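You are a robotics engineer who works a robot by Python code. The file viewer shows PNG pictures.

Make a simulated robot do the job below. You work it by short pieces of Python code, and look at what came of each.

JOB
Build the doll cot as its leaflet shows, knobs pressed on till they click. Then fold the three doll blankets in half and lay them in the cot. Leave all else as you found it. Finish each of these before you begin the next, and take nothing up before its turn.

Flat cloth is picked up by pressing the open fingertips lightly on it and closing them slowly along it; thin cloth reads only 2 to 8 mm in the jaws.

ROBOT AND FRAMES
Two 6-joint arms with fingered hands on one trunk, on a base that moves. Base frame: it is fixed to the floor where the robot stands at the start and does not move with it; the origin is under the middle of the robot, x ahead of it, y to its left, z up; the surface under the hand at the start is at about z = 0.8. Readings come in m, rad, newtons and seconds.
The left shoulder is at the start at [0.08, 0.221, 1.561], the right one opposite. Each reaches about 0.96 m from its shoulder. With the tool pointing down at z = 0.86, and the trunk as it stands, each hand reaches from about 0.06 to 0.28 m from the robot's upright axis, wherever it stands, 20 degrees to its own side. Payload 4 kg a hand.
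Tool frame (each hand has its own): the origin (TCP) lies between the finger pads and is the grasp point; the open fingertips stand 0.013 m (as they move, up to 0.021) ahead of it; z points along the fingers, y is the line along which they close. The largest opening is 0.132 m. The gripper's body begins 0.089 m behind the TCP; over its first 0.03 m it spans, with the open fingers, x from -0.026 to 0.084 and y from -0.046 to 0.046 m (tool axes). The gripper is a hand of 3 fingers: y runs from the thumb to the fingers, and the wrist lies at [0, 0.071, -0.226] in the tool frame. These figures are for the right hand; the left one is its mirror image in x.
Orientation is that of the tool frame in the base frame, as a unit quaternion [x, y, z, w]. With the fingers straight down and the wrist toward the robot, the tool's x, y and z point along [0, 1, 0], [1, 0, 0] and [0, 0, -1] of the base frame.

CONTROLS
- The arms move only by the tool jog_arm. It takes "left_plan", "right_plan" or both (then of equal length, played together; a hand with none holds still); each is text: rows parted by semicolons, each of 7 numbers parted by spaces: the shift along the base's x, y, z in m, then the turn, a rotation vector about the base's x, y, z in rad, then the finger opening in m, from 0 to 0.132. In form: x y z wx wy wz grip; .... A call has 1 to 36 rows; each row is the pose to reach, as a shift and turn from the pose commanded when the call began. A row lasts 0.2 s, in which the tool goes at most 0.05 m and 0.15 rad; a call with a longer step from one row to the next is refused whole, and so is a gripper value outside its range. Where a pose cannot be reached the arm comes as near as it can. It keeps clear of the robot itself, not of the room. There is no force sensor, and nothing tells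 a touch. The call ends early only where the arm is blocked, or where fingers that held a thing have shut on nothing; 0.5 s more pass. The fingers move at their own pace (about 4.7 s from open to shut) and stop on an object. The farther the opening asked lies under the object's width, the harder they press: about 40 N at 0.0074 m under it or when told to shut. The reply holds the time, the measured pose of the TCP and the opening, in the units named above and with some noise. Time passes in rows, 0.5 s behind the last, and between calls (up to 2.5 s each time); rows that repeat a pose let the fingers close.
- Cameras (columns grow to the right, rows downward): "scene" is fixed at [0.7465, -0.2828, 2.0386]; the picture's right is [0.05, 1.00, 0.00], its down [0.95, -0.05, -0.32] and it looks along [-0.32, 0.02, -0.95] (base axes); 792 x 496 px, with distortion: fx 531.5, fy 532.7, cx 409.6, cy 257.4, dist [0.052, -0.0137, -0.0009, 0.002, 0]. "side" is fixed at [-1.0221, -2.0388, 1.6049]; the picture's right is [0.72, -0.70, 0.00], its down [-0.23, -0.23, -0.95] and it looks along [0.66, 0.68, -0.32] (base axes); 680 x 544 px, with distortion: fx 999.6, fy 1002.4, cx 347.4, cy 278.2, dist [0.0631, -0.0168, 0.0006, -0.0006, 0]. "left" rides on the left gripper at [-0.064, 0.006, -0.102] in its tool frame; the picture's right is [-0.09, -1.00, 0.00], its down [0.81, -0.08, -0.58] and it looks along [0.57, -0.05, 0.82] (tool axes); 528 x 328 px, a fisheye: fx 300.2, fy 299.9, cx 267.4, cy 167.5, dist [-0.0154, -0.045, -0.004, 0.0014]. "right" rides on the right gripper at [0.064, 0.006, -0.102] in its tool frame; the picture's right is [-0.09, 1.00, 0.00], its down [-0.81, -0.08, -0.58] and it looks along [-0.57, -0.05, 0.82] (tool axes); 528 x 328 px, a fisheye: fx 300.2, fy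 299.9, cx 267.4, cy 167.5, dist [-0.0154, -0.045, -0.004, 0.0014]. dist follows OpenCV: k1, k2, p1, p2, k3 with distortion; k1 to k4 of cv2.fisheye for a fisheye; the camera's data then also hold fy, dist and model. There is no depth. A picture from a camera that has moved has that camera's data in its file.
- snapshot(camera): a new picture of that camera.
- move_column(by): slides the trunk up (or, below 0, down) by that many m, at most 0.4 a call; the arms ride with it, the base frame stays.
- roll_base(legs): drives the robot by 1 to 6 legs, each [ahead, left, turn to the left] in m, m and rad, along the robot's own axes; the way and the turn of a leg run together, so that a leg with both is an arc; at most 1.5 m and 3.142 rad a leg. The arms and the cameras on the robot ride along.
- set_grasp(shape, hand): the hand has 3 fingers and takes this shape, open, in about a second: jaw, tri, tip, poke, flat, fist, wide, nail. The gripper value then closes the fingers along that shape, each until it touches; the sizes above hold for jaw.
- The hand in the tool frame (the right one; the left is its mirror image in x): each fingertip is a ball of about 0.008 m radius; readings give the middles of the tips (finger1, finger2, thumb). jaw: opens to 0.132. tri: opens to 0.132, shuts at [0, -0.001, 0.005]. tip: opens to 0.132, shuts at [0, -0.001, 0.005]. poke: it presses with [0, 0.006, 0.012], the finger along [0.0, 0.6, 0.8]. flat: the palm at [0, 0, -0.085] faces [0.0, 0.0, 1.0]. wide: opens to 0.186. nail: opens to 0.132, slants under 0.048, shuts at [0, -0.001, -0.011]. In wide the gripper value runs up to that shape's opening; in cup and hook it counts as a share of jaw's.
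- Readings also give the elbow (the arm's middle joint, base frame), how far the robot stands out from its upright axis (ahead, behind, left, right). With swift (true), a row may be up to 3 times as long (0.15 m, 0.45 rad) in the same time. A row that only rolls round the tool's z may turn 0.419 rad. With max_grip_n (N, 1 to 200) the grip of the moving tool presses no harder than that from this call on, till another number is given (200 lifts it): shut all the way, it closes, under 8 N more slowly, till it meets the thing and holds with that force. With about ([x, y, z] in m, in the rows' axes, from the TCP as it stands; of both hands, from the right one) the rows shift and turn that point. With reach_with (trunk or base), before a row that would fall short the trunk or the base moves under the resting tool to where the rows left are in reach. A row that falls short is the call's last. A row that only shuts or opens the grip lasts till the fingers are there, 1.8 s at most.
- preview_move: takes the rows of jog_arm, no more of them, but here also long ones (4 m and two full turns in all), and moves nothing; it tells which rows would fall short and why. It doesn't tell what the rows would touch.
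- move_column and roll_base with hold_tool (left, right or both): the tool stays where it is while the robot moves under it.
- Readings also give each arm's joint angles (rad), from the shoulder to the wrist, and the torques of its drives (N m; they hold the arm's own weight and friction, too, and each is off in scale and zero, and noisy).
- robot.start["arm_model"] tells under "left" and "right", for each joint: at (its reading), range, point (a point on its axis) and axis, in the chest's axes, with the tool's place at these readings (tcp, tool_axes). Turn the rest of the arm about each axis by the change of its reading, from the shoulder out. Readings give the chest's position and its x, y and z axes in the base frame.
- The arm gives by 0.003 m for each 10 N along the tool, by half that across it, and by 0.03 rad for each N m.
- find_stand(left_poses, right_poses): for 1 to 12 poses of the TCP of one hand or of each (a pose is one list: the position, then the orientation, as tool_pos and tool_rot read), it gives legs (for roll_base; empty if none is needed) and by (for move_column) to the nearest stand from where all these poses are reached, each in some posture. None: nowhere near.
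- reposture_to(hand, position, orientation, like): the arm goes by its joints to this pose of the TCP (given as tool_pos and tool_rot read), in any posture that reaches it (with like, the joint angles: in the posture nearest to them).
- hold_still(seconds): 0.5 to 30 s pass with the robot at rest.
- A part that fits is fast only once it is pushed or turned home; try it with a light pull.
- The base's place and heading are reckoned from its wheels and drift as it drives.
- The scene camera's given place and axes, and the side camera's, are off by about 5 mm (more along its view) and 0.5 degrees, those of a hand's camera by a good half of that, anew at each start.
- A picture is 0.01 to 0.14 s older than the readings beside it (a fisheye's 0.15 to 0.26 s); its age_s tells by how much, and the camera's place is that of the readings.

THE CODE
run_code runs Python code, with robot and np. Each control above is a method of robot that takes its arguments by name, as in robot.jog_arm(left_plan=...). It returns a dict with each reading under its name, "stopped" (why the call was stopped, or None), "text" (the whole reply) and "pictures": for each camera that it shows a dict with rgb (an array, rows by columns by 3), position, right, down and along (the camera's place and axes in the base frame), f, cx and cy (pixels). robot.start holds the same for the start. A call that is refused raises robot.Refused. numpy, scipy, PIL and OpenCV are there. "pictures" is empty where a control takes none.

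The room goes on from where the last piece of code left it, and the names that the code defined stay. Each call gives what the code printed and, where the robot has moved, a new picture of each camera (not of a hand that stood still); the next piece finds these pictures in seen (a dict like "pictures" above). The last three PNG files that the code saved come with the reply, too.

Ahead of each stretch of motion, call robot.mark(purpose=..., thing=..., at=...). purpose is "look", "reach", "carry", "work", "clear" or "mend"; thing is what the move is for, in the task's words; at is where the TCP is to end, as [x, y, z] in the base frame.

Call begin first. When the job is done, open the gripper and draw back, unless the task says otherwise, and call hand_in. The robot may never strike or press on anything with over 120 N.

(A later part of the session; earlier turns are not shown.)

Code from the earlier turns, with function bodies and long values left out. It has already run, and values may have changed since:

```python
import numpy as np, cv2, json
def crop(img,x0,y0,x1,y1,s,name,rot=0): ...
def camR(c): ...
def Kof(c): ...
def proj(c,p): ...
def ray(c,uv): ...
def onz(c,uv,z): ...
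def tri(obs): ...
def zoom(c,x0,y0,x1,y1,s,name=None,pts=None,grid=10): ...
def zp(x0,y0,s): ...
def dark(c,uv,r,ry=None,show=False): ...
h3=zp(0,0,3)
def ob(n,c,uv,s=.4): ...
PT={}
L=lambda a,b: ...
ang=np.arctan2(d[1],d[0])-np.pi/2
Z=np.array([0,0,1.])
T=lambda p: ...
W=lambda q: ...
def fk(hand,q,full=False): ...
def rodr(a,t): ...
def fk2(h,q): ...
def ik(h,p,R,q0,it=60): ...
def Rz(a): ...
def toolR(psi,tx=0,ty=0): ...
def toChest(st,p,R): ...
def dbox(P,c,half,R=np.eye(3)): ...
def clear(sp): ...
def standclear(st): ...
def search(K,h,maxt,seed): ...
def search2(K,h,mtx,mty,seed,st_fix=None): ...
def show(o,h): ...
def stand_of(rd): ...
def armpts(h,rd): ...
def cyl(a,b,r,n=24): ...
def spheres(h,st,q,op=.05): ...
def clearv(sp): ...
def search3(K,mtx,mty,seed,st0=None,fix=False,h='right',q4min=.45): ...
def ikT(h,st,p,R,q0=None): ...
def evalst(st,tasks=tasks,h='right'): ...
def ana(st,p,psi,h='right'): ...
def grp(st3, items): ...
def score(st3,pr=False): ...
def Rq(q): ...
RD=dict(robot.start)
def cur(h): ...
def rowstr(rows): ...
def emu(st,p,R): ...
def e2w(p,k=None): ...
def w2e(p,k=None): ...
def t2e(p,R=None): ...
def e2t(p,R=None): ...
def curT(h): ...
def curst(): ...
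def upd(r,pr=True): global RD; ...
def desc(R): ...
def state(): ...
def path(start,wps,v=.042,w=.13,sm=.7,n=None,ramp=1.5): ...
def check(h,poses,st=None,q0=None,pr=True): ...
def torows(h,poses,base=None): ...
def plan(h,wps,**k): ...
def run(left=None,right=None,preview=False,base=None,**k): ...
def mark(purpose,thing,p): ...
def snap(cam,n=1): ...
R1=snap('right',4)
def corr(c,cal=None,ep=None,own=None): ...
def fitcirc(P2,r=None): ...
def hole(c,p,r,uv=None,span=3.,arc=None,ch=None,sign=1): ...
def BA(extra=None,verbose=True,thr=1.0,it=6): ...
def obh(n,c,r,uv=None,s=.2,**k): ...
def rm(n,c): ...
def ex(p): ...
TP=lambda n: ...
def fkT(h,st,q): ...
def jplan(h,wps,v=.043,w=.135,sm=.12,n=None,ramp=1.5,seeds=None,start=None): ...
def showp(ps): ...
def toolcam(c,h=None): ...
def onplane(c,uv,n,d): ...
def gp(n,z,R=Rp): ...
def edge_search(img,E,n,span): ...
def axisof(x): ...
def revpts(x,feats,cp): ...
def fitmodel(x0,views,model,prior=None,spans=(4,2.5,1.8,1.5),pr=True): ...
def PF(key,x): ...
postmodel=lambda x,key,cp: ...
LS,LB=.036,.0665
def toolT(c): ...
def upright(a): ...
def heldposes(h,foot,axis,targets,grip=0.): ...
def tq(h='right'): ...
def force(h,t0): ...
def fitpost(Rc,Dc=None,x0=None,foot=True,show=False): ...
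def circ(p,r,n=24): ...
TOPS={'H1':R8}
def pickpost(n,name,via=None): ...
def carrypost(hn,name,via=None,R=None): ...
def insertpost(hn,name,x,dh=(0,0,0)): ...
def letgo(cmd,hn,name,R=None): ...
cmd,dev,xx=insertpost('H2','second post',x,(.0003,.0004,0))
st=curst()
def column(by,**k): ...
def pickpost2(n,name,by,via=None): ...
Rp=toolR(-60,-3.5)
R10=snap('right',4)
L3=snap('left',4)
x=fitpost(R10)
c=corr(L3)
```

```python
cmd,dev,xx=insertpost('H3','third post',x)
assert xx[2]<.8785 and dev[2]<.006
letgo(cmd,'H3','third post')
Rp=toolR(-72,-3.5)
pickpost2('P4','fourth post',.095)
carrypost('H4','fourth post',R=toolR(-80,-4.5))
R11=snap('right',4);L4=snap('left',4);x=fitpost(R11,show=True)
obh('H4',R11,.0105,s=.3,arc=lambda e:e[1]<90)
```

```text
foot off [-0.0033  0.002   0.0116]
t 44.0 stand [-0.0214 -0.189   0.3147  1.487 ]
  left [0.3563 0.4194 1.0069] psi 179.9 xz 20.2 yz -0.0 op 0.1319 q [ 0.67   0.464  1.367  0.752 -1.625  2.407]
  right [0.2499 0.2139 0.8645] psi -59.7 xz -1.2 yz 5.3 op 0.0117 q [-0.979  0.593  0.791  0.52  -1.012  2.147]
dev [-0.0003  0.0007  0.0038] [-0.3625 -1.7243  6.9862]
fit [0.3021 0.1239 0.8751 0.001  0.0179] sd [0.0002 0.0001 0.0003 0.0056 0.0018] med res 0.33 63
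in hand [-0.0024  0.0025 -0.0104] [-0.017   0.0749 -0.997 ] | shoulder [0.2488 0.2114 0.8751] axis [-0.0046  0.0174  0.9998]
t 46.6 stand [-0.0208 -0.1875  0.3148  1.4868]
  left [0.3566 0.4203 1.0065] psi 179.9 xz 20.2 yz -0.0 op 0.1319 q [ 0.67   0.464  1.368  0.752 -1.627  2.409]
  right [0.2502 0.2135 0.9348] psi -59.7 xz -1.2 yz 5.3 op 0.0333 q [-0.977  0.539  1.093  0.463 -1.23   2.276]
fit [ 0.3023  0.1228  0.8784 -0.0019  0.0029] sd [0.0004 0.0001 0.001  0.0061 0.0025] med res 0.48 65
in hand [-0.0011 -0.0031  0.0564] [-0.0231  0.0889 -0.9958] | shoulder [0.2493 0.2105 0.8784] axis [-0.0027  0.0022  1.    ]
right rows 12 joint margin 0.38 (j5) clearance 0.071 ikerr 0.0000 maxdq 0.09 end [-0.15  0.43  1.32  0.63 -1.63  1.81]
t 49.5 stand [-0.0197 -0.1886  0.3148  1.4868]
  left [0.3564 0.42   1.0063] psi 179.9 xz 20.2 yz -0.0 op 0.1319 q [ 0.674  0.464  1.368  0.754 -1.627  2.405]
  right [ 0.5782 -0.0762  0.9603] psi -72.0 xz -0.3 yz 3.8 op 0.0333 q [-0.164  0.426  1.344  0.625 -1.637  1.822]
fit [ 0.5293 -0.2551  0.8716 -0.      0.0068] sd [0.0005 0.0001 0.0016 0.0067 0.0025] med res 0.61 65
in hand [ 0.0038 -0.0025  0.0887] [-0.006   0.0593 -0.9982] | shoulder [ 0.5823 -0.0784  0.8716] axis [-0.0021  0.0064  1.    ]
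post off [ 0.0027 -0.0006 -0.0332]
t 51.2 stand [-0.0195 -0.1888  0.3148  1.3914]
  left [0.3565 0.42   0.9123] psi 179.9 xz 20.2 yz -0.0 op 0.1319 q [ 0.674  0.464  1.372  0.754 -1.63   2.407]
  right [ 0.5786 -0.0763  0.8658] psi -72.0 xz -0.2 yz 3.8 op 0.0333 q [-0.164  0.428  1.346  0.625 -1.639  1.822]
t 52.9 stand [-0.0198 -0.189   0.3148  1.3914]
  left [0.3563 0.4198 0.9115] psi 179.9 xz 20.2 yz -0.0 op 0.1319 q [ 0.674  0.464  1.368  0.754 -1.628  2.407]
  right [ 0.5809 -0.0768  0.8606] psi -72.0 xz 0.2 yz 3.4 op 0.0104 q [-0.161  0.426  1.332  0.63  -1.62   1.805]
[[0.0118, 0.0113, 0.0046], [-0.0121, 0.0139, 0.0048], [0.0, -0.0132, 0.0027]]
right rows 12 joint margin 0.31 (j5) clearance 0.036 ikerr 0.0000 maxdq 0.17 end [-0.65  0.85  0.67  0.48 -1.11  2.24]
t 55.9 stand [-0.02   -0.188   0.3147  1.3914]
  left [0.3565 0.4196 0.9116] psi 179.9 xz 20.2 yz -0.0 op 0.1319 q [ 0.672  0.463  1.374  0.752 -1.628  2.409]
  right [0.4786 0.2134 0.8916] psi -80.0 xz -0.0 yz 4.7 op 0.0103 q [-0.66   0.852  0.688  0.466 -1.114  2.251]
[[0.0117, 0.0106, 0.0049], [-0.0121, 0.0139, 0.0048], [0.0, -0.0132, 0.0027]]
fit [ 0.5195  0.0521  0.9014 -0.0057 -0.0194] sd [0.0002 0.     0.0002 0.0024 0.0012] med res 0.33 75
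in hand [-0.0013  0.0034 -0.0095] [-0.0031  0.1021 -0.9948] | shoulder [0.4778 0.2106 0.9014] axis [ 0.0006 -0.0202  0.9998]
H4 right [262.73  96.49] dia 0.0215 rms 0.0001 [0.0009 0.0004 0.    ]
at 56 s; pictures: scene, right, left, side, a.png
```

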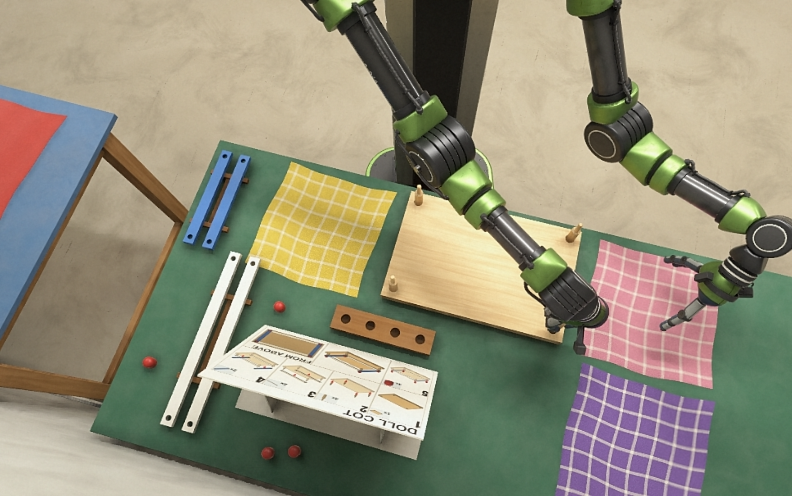

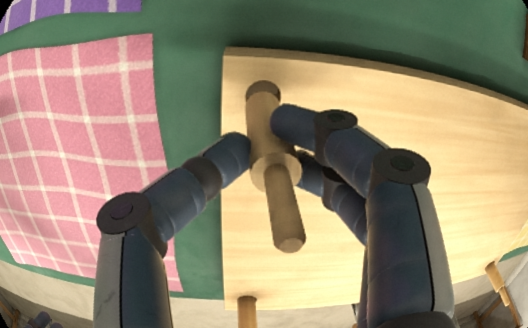

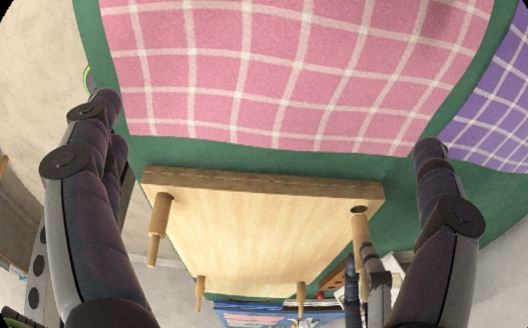

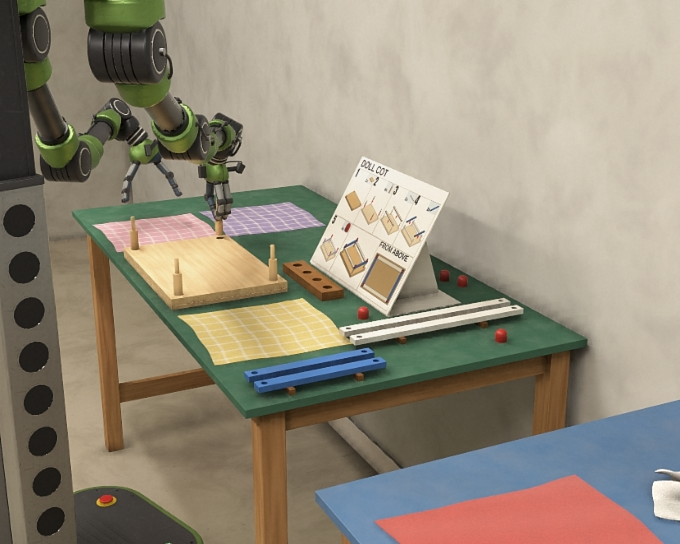

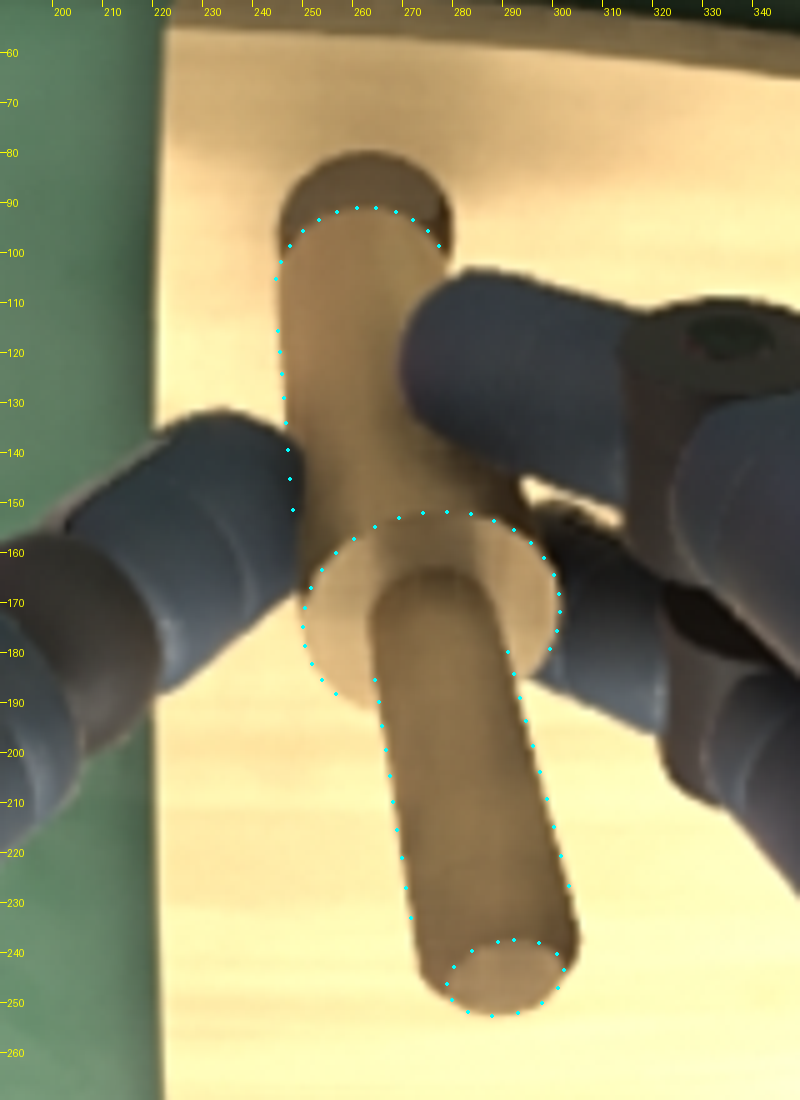

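```python
cmd,dev,xx=insertpost('H4','fourth post',x,(.0007,.0003,0))
assert xx[2]<.8785 and dev[2]<.006
letgo(cmd,'H4','fourth post')
S5=snap('scene',6);D5=snap('side',6);L5=snap('left',4)
c=corr(D5);pts=np.concatenate([np.r_[circ(PT[n]+[0,0,.0505+.036],.0035,6),circ(PT[n]+[0,0,.0505],.01,8)] for n in('H1','H2','H3','H4')])
zoom(D5,115,195,295,305,8,'a.png',pts=proj(c,pts))
zoom(L5,130,180,400,328,5,'b.png',pts=proj(corr(L5),pts))
```

```text
foot off [-0.0017  0.0011  0.0103]
t 57.8 stand [-0.0214 -0.1888  0.3147  1.3916]
  left [0.3557 0.4192 0.9119] psi 179.9 xz 20.2 yz -0.0 op 0.1319 q [ 0.672  0.464  1.37   0.752 -1.627  2.407]
  right [0.4811 0.2147 0.8652] psi -80.1 xz -0.1 yz 5.3 op 0.0094 q [-0.66   0.941  0.435  0.499 -0.974  2.173]
dev [0.0009 0.0012 0.0035] [-0.9176 -1.3371  6.5545]
fit [0.5224 0.0532 0.875  0.0095 0.0244] sd [0.0002 0.     0.0003 0.0054 0.0016] med res 0.34 63
in hand [-0.0014  0.0028 -0.0096] [ 0.0046  0.0668 -0.9978] | shoulder [0.4801 0.2126 0.875 ] axis [0.0014 0.0262 0.9997]
t 60.4 stand [-0.0201 -0.1877  0.3147  1.3914]
  left [0.3564 0.4198 0.9115] psi 179.9 xz 20.2 yz -0.0 op 0.1319 q [ 0.672  0.463  1.372  0.752 -1.628  2.409]
  right [0.4801 0.2132 0.9345] psi -80.1 xz -0.2 yz 5.4 op 0.0337 q [-0.66   0.85   0.819  0.433 -1.237  2.321]
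fit [ 0.5203  0.0518  0.8731 -0.011   0.001 ] sd [0.0004 0.0001 0.001  0.0061 0.0024] med res 0.38 65
in hand [-0.0017 -0.0035  0.0613] [-0.0142  0.095  -0.9954] | shoulder [0.4786 0.2106 0.8731] axis [-0.0107 -0.0025  0.9999]
at 60 s; pictures: scene, right, side, a.png, b.png
```

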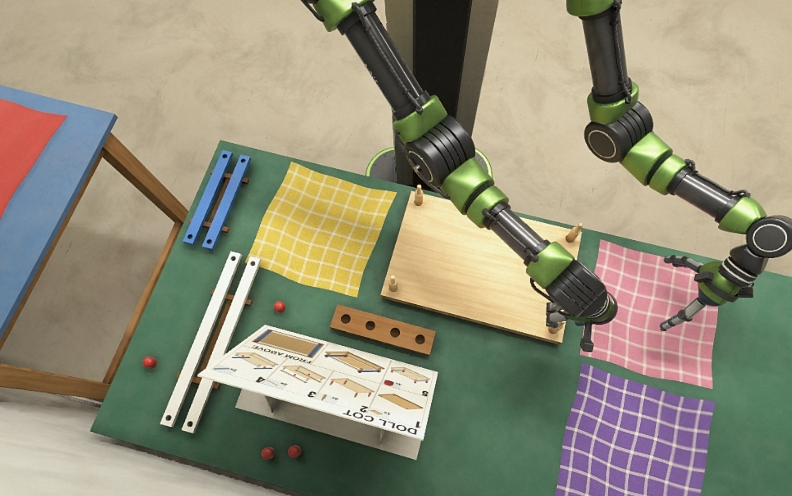

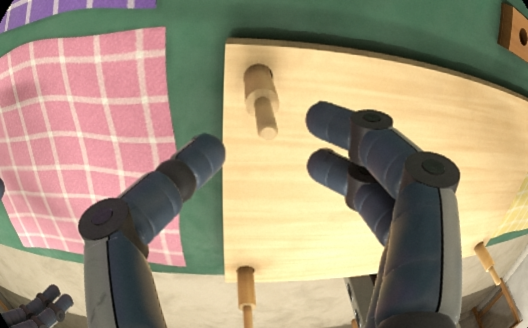

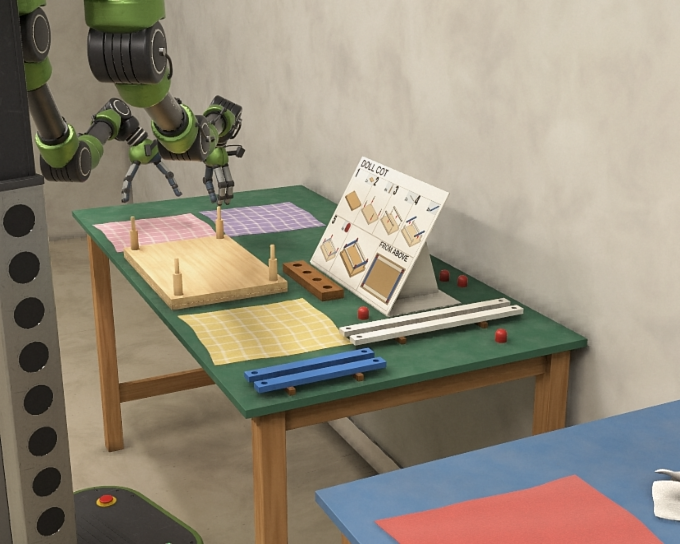

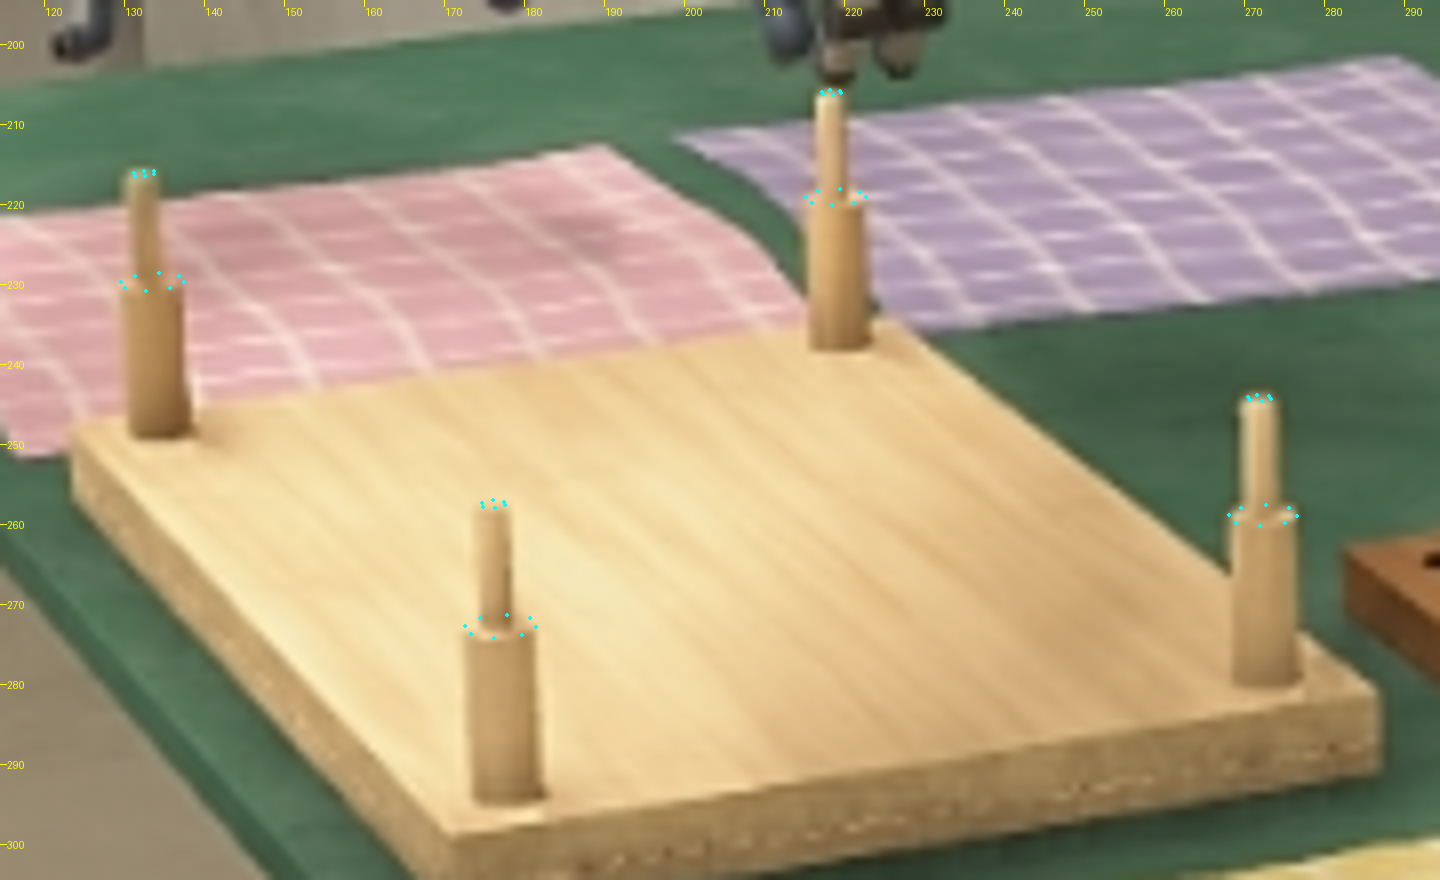

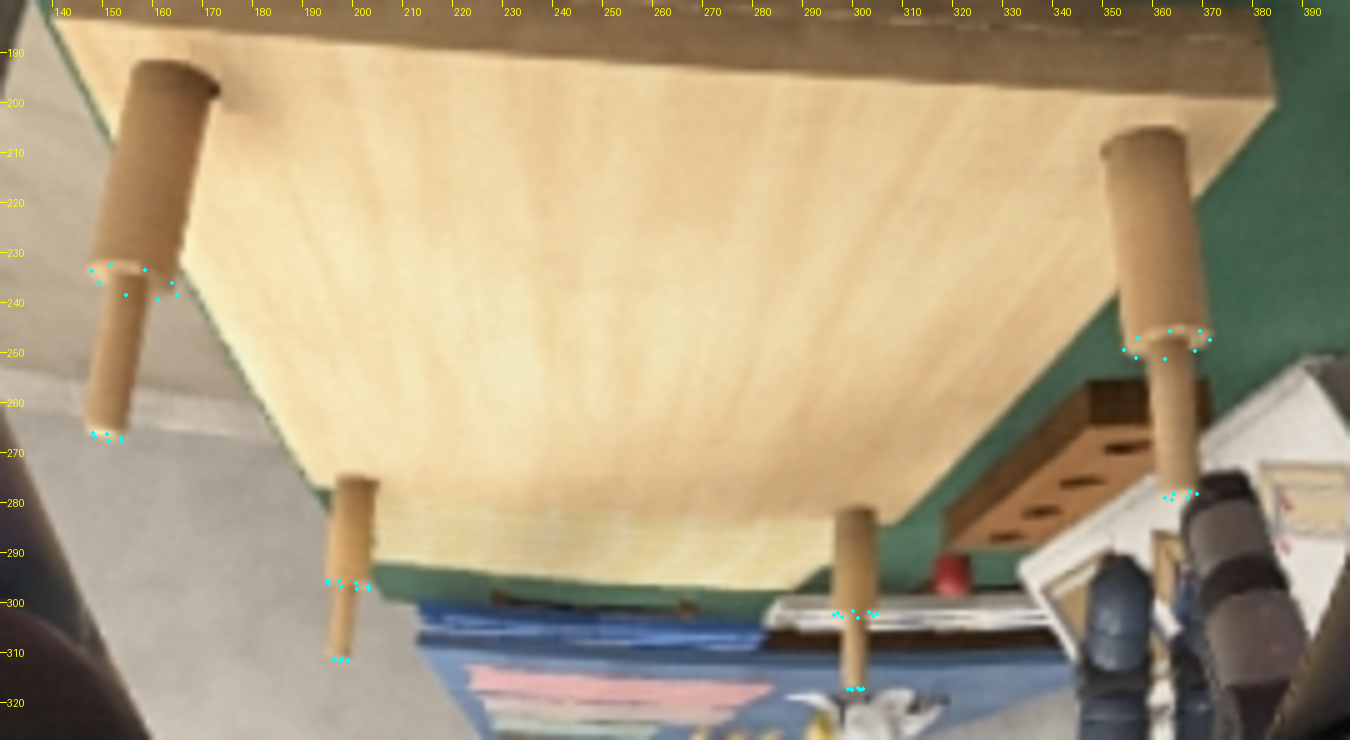

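```python
BA(ex,['H1','H2','H3','H4','w1n','w1f','w2n','w2f','b1n','b1f','b2n','b2f','T1','Y1','K1'])
c=corr(R1)
print('white spine edges',[T(onz(c,h3(*uv),.802)) for uv in((1300,68),(1280,118))])
print('rail edges',[T(onz(c,h3(*uv),PT['w2n'][2])) for uv in((657,72),(900,131),(900,16))], [T(onz(c,h3(*uv),PT['w2n'][2])) for uv in((637,333),(650,247),(614,481),(627,408))])
for z in(.800,.803,.806,.809): print(z,T(onz(c,h3(280,309),z)),T(onz(c,h3(420,327),z)))
zoom(R1,20,40,170,130,9,'a.png')
w2=(TP('w2n')+TP('w2f'))/2;w1=(TP('w1n')+TP('w1f'))/2;Rw=toolR(-90,-1.5)
st=curst()
for z in(1.39,1.42,1.45,1.47): print(z,[round(float(ikT('right',list(st[:3])+[z],(*w[:2],zz),Rw)[0]),2) for w in(w2,w1) for zz in(.82,.85)])
for z in(1.50,1.53,1.56,1.58): print(z,[round(float(ikT('right',list(st[:3])+[z],(u,.02,zz),toolR(0,-1.5))[0]),2) for u in(.2485,.4786) for zz in(.885,.93,.945)])
ps=plan('right',[(np.array([.5,.1,.95]),toolR(-84,-3),.034),(np.array([.56,-.42,.93]),toolR(-95,-1.5),.034),(np.array([w2[0]-.02,w2[1]+.005,.88]),Rw,.034),(np.array([w2[0],w2[1],.85]),Rw,.034)],sm=1)
check('right',ps);run(right=ps,preview=True)
```

```text
scene [ 0.0025 -0.0002 -0.0024 -0.0044  0.0058 -0.0027] sd [0.002  0.0024 0.002  0.0018 0.0015 0.001 ]
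side [-0.0018  0.0027 -0.0019  0.0049  0.0015  0.001 ] sd [0.0024 0.0024 0.0027 0.0009 0.001  0.0011]
right [-0.0003 -0.0013 -0.0016  0.0017  0.0005  0.0049] sd [0.0005 0.001  0.0015 0.002  0.0015 0.0012]
left [-0.0019  0.0009  0.0017 -0.0007 -0.0015 -0.0031] sd [0.0007 0.0012 0.0014 0.0016 0.0016 0.0013]
epoch 1 [-0.003  -0.0004  0.0014] [0.0006 0.0007 0.001 ]
H1 [ 0.2483 -0.1697  0.8243] sd [0.0006 0.0006 0.0017]
H2 [ 0.4785 -0.1698  0.8244] sd [0.0005 0.0006 0.0017]
H3 [0.2485 0.2106 0.8244] sd [0.0007 0.0006 0.0017]
H4 [0.4788 0.2106 0.8243] sd [0.0006 0.0006 0.0017]
K1 [ 0.5906 -0.4205  0.808 ] sd [0.0009 0.0009 0.0019]
T1 [ 0.2    -0.7302  0.7964] sd [0.0015 0.0016 0.0019]
Y1 [ 0.2248 -0.2328  0.7979] sd [0.0013 0.0011 0.0019]
b1f [ 0.4827 -0.637   0.8211] sd [0.0007 0.0008 0.0017]
b1n [ 0.2524 -0.6368  0.8211] sd [0.0008 0.0008 0.0017]
b2f [ 0.4826 -0.6869  0.8211] sd [0.0008 0.0008 0.0017]
b2n [ 0.2523 -0.6868  0.8211] sd [0.0008 0.0009 0.0017]
w1f [ 0.8884 -0.5151  0.8212] sd [0.0007 0.0009 0.0017]
w1n [ 0.5081 -0.515   0.8212] sd [0.0006 0.0007 0.0017]
w2f [ 0.8884 -0.5652  0.8211] sd [0.0008 0.0009 0.0017]
w2n [ 0.5081 -0.565   0.8212] sd [0.0007 0.0007 0.0017]
white spine edges [array([ 0.6643, -0.5242,  0.802 ]), array([ 0.6631, -0.542 ,  0.802 ])]
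rail edges [array([ 0.4923, -0.5775,  0.8212]), array([ 0.5537, -0.5797,  0.8212]), array([ 0.5463, -0.5509,  0.8212])] [array([ 0.4987, -0.6494,  0.8212]), array([ 0.4985, -0.624 ,  0.8212]), array([ 0.4981, -0.6994,  0.8212]), array([ 0.499 , -0.6734,  0.8212])]
0.8 [ 0.3728 -0.6718  0.8   ] [ 0.4265 -0.6704  0.8   ]
0.803 [ 0.3746 -0.6702  0.803 ] [ 0.4277 -0.6688  0.803 ]
0.806 [ 0.3765 -0.6686  0.806 ] [ 0.4289 -0.6672  0.806 ]
0.809 [ 0.3783 -0.667   0.809 ] [ 0.4301 -0.6657  0.809 ]
1.39 [0.04, 0.3, 0.36, 0.27]
1.42 [-11.57, 0.04, 0.12, 0.36]
1.45 [-12.92, -11.57, -11.03, 0.12]
1.47 [-13.13, -12.46, -12.07, -10.86]
1.5 [0.12, 0.02, -10.45, 0.14, -10.19, -11.5]
1.53 [0.2, 0.09, 0.05, 0.28, 0.09, 0.04]
1.56 [0.27, 0.16, 0.12, -10.76, 0.21, 0.14]
1.58 [0.33, 0.21, 0.17, -11.9, 0.23, 0.23]
right rows 23 joint margin 0.00 (j5) clearance 0.054 ikerr 0.0041 maxdq 0.30 end [ 0.73  0.82  0.6   0.61 -1.71  1.15]
right hand would fall short: row 17 (row 17: joint 5 at its end (1 is at the shoulder); short by 0.01 m and 0.0 rad; another posture of the arm reaches the last pose; with reach_with the robot looks for a place from which the rows are in reach)
at 60 s; pictures: scene, side, a.png
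```

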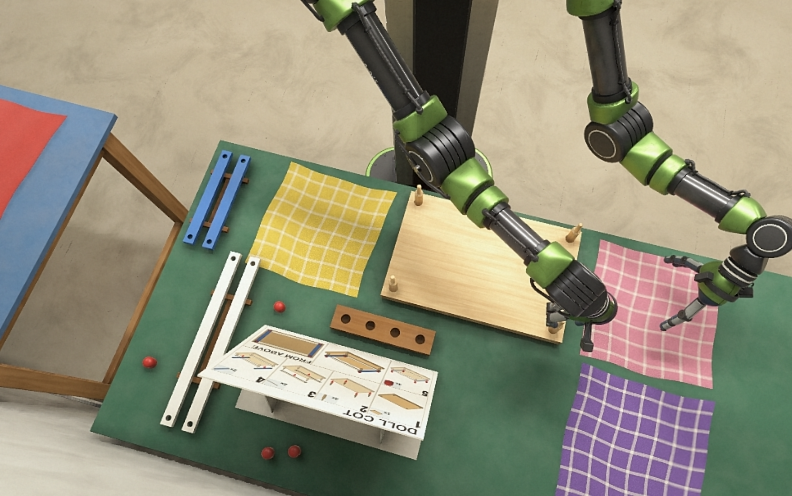

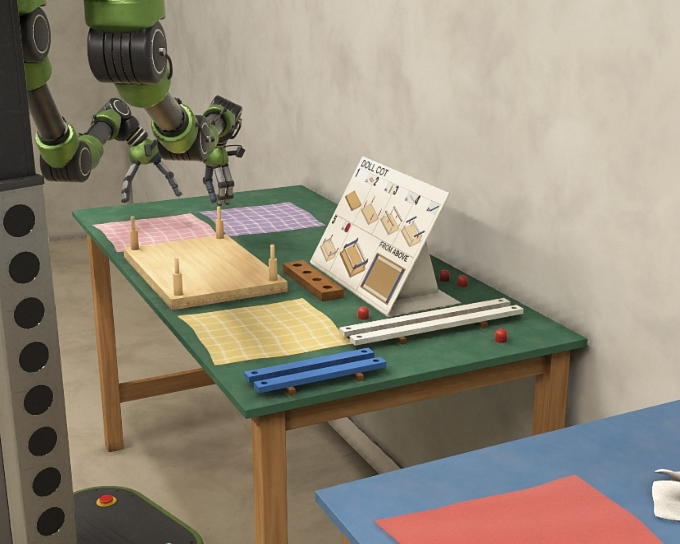

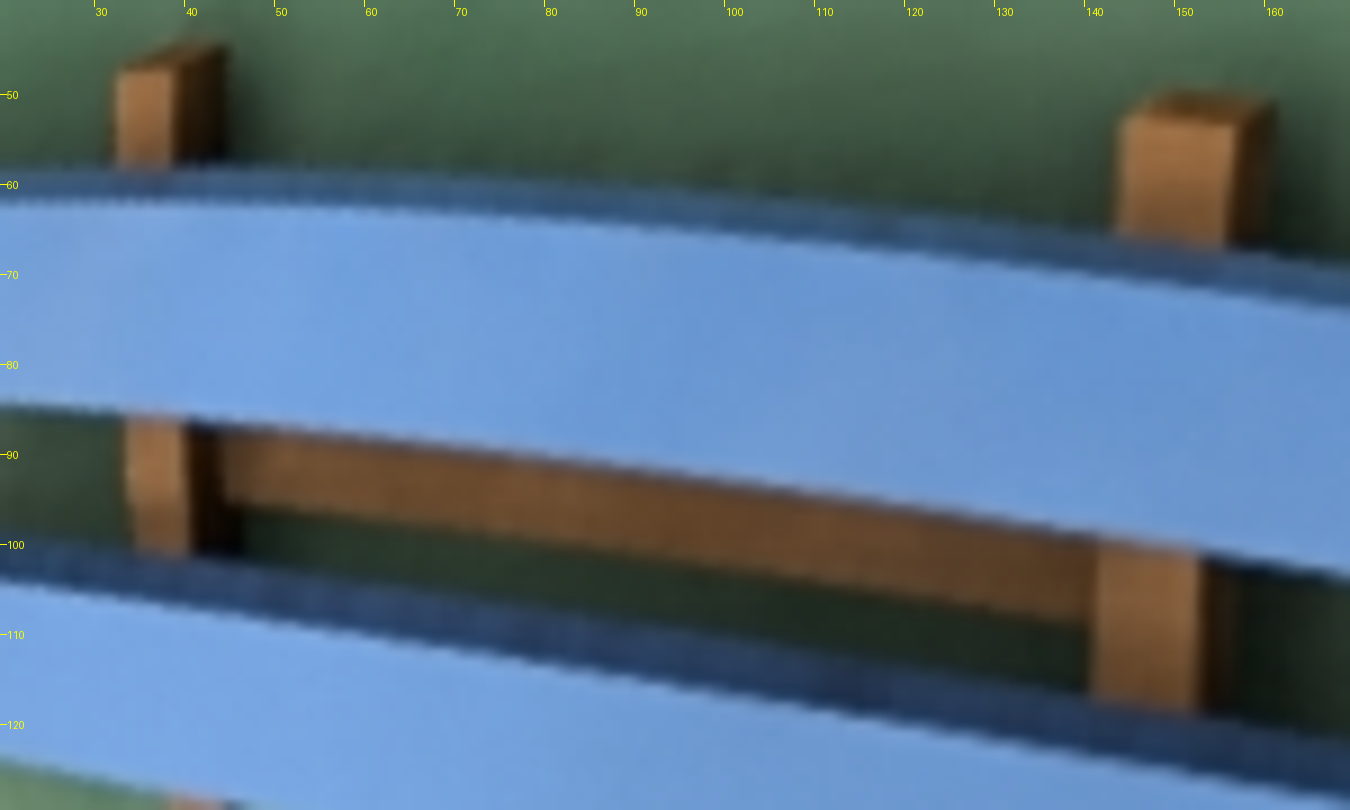

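```python
mark('reach','first white rail',[w2[0],w2[1],.82])
ps=jplan('right',[(np.array([.50,.12,.95]),toolR(-84,-4),.036),(np.array([.60,-.45,.90]),toolR(-92,-3),.036),(np.array([w2[0],w2[1],.853]),Rw,.036)])
check('right',ps);print(np.array([p[0] for p in ps]).round(3)[::2]);
assert min(p[0][2] for p in ps if p[0][1]>-.24)>.932
run(right=ps)
R12=snap('right',4);c=corr(R12)
def railpts(a,b,n=12,w=.013,e=.016):
    d=(b-a)/np.linalg.norm(b-a);s=np.cross(Z,d);return np.array([a-d*e+(b-a+2*d*e)*t+s*w*k for k in(-1,1) for t in np.linspace(0,1,n)])
zoom(R12,100,0,430,328,3.5,'a.png',grid=20,pts=proj(c,np.r_[railpts(PT['w2n'],PT['w2f'],30),circ(PT['w2n'],.006,12),circ(PT['w1n'],.006,12)]))
```

```text
right rows 22 joint margin 0.06 (j5) clearance 0.015 ikerr 0.0000 maxdq 0.29 end [ 0.73  0.82  0.62  0.61 -1.72  1.15]
[[ 0.485  0.201  0.936]
 [ 0.509  0.122  0.946]
 [ 0.551  0.052  0.941]
 [ 0.59  -0.02   0.934]
 [ 0.619 -0.097  0.926]
 [ 0.637 -0.177  0.92 ]
 [ 0.642 -0.259  0.913]
 [ 0.634 -0.341  0.907]
 [ 0.614 -0.421  0.901]
 [ 0.649 -0.488  0.877]
 [ 0.694 -0.552  0.855]]
Traceback (most recent call last):
  File "code41", line 5, in <module>
    assert min(p[0][2] for p in ps if p[0][1]>-.24)>.932
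           ^^^^^^^^^^^^^^^^^^^^^^^^^^^^^^^^^^^^^^^^^^^^^
AssertionError
at 60 s; pictures: none, as the robot has not moved
```

```python
ps=jplan('right',[(np.array([.50,.12,.95]),toolR(-84,-4),.036),(np.array([.56,-.16,.935]),toolR(-88,-3),.036),(np.array([.60,-.45,.895]),toolR(-92,-3),.036),(np.array([w2[0],w2[1],.853]),Rw,.036)])
check('right',ps);print(np.array([p[0] for p in ps]).round(3)[::2]);
assert min(p[0][2] for p in ps if p[0][1]>0)>.932
run(right=ps)
R12=snap('right',4);c=corr(R12)
def railpts(a,b,n=12,w=.013,e=.016):
    d=(b-a)/np.linalg.norm(b-a);s=np.cross(Z,d);return np.array([a-d*e+(b-a+2*d*e)*t+s*w*k for k in(-1,1) for t in np.linspace(0,1,n)])
zoom(R12,100,0,430,328,3.5,'a.png',grid=20,pts=proj(c,np.r_[railpts(PT['w2n'],PT['w2f'],30),circ(PT['w2n'],.006,12),circ(PT['w1n'],.006,12)]))
```

```text
right rows 21 joint margin 0.06 (j5) clearance 0.014 ikerr 0.0000 maxdq 0.29 end [ 0.73  0.82  0.62  0.61 -1.72  1.15]
[[ 0.485  0.2    0.936]
 [ 0.507  0.119  0.946]
 [ 0.537  0.04   0.942]
 [ 0.558 -0.042  0.937]
 [ 0.564 -0.127  0.935]
 [ 0.581 -0.209  0.927]
 [ 0.601 -0.291  0.916]
 [ 0.607 -0.375  0.905]
 [ 0.62  -0.455  0.888]
 [ 0.673 -0.516  0.863]
 [ 0.698 -0.565  0.853]]
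t 65.6 stand [-0.0192 -0.191   0.3149  1.3914]
  left [0.3565 0.4185 0.9121] psi 179.9 xz 20.0 yz -0.0 op 0.1319 q [ 0.674  0.464  1.368  0.754 -1.627  2.407]
  right [ 0.6984 -0.5661  0.8534] psi -89.9 xz -0.2 yz 1.7 op 0.0349 q [ 0.731  0.785  0.691  0.614 -1.749  1.182]
at 66 s; pictures: scene, right, side, a.png
```

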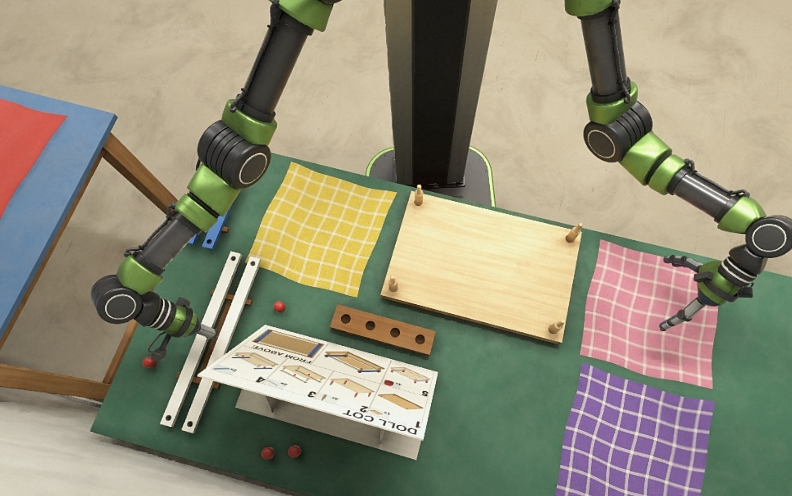

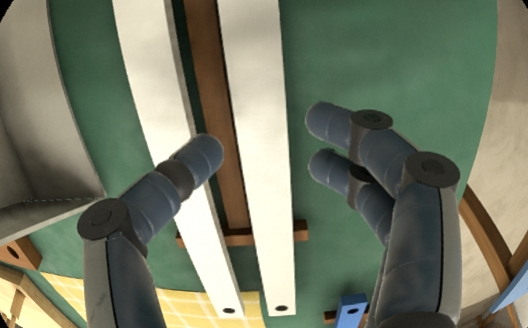

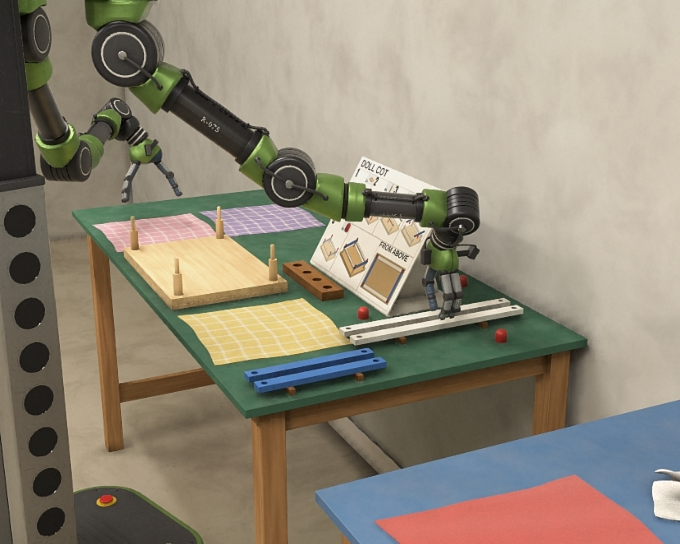

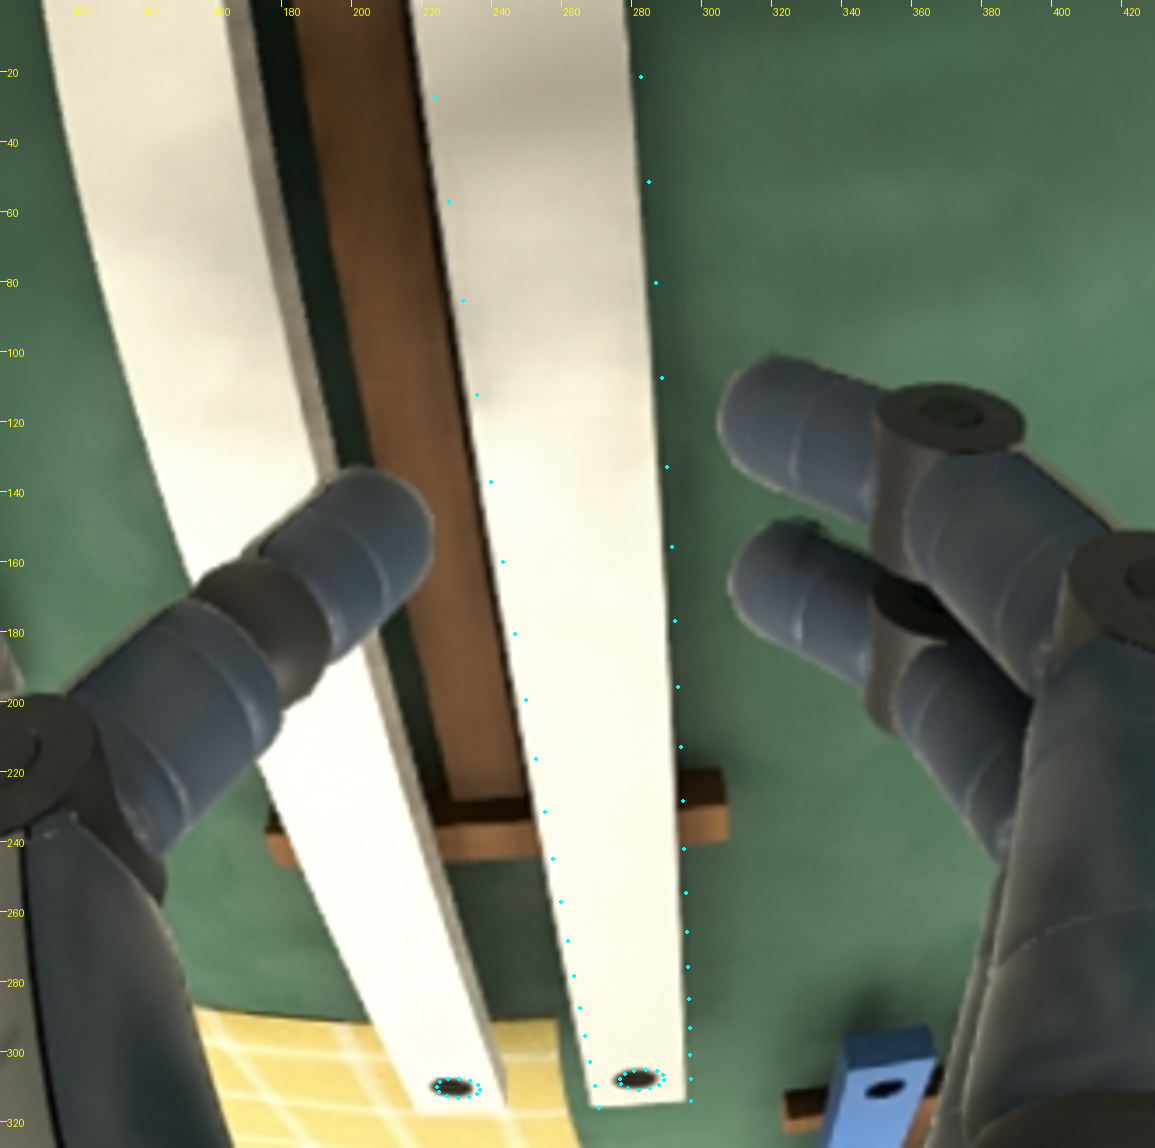

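```python
RW=.013
def railframe(x):
    R=Rz(x[3])@rodr(np.array([0,1.,0]),-x[4])@rodr(np.array([1.,0,0]),x[5]);return x[:3],R   # top centre; x along, z up
def railmodel(Lh):
    def mod(x,key,cp):
        o,R=railframe(x);Pp=[];Tn=[]
        for f in key:
            if f[0]=='e':   # long edge: side, from, to, n, depth
                for s in np.linspace(f[2],f[3],f[4]): Pp.append([s,f[1]*RW,-f[5] if len(f)>5 else 0]);Tn.append([1,0,0])
            elif f[0]=='h':
                for a in np.linspace(0,2*np.pi,14,endpoint=False): Pp.append([f[1]*Lh+.006*np.cos(a),.006*np.sin(a),0]);Tn.append([-np.sin(a),np.cos(a),0])
            elif f[0]=='end':
                for s in np.linspace(-.009,.009,6): Pp.append([f[1]*(Lh+.016),s,-f[2] if len(f)>2 else 0]);Tn.append([0,1,0])
        return o+np.array(Pp)@R.T,np.array(Tn,float)@R.T
    return mod
WL=.1901;BL=.1151;wm=railmodel(WL);bm=railmodel(BL)
def railx(a,b): d=b-a;return np.r_[(a+b)/2,np.arctan2(d[1],d[0]),0,0]
def railholes(x,Lh): o,R=railframe(x);return T(o-R[:,0]*Lh),T(o+R[:,0]*Lh)
x0=railx(PT['w2n'],PT['w2f']);key=[('e',1,-.19,.05,30),('e',-1,-.19,.05,30),('h',-1),('end',-1)]
x,_=fitmodel(x0,[(c,key,.4)],wm,prior=lambda x:np.r_[(x[2]-x0[2])/.001,x[4]/.002,x[5]/.002,(x[:2]-x0[:2])/.002],spans=(5,3,2))
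print(T(x[:3]),np.degrees(x[3]-ang),railholes(x,WL),curT('right')[0])
obh('w2n',R12,.006,(281,307.5),s=.3,span=2);obh('w1n',R12,.006,(228.5,310),s=.3,span=2)
g=T(x[:3]);g[2]=.8195;g[1]+=0.0
column(-.028)
Rg=toolR(-90+np.degrees(x[3]-ang),-1.5)
run(right=[(g,Rg,.034),(g,Rg,.034),(g,Rg,0.),(g,Rg,0.)],max_grip_n=20);print(RD['right_fingertips'])
R13=snap('right',4);c=corr(R13)
zoom(R13,100,0,430,328,3.5,'a.png',grid=20,pts=proj(c,wm(x,key,0)[0]))
```

```text
fit [ 0.4909 -0.753   0.822  -0.3171 -0.0002  0.    ] sd [0.0009 0.0003 0.0004 0.0005 0.0019 0.002 ] med res 0.26 85
[ 0.7002 -0.5636  0.822 ] -0.10536461079810212 (array([ 0.5101, -0.5633,  0.822 ]), array([ 0.8903, -0.564 ,  0.8219])) [ 0.6984 -0.5661  0.8534]
w2n right [281.05 307.94] dia 0.0115 rms 0.0002 [0.0005 0.0018 0.    ]
w1n right [228.53 310.25] dia 0.0114 rms 0.0002 [0.0006 0.0018 0.    ]
t 66.5 stand [-0.019  -0.1909  0.3149  1.3632]
  left [0.3574 0.4185 0.885 ] psi 179.9 xz 20.0 yz -0.0 op 0.1319 q [ 0.672  0.466  1.37   0.754 -1.628  2.409]
  right [ 0.6987 -0.565   0.8261] psi -89.9 xz -0.2 yz 1.7 op 0.0349 q [ 0.73   0.782  0.702  0.616 -1.752  1.185]
t 68.5 stand [-0.0194 -0.1908  0.3149  1.3632]
  left [0.3567 0.4184 0.8843] psi 179.9 xz 20.0 yz -0.0 op 0.1319 q [ 0.672  0.464  1.37   0.754 -1.628  2.409]
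  right [ 0.6994 -0.5641  0.8189] psi -89.9 xz 0.2 yz 1.4 op 0.0225 q [ 0.73   0.787  0.667  0.618 -1.726  1.166]
[[0.012, 0.0175, 0.0054], [-0.0119, 0.0178, 0.0057], [-0.0002, -0.0191, 0.0032]]
at 69 s; pictures: scene, right, left, side, a.png
```

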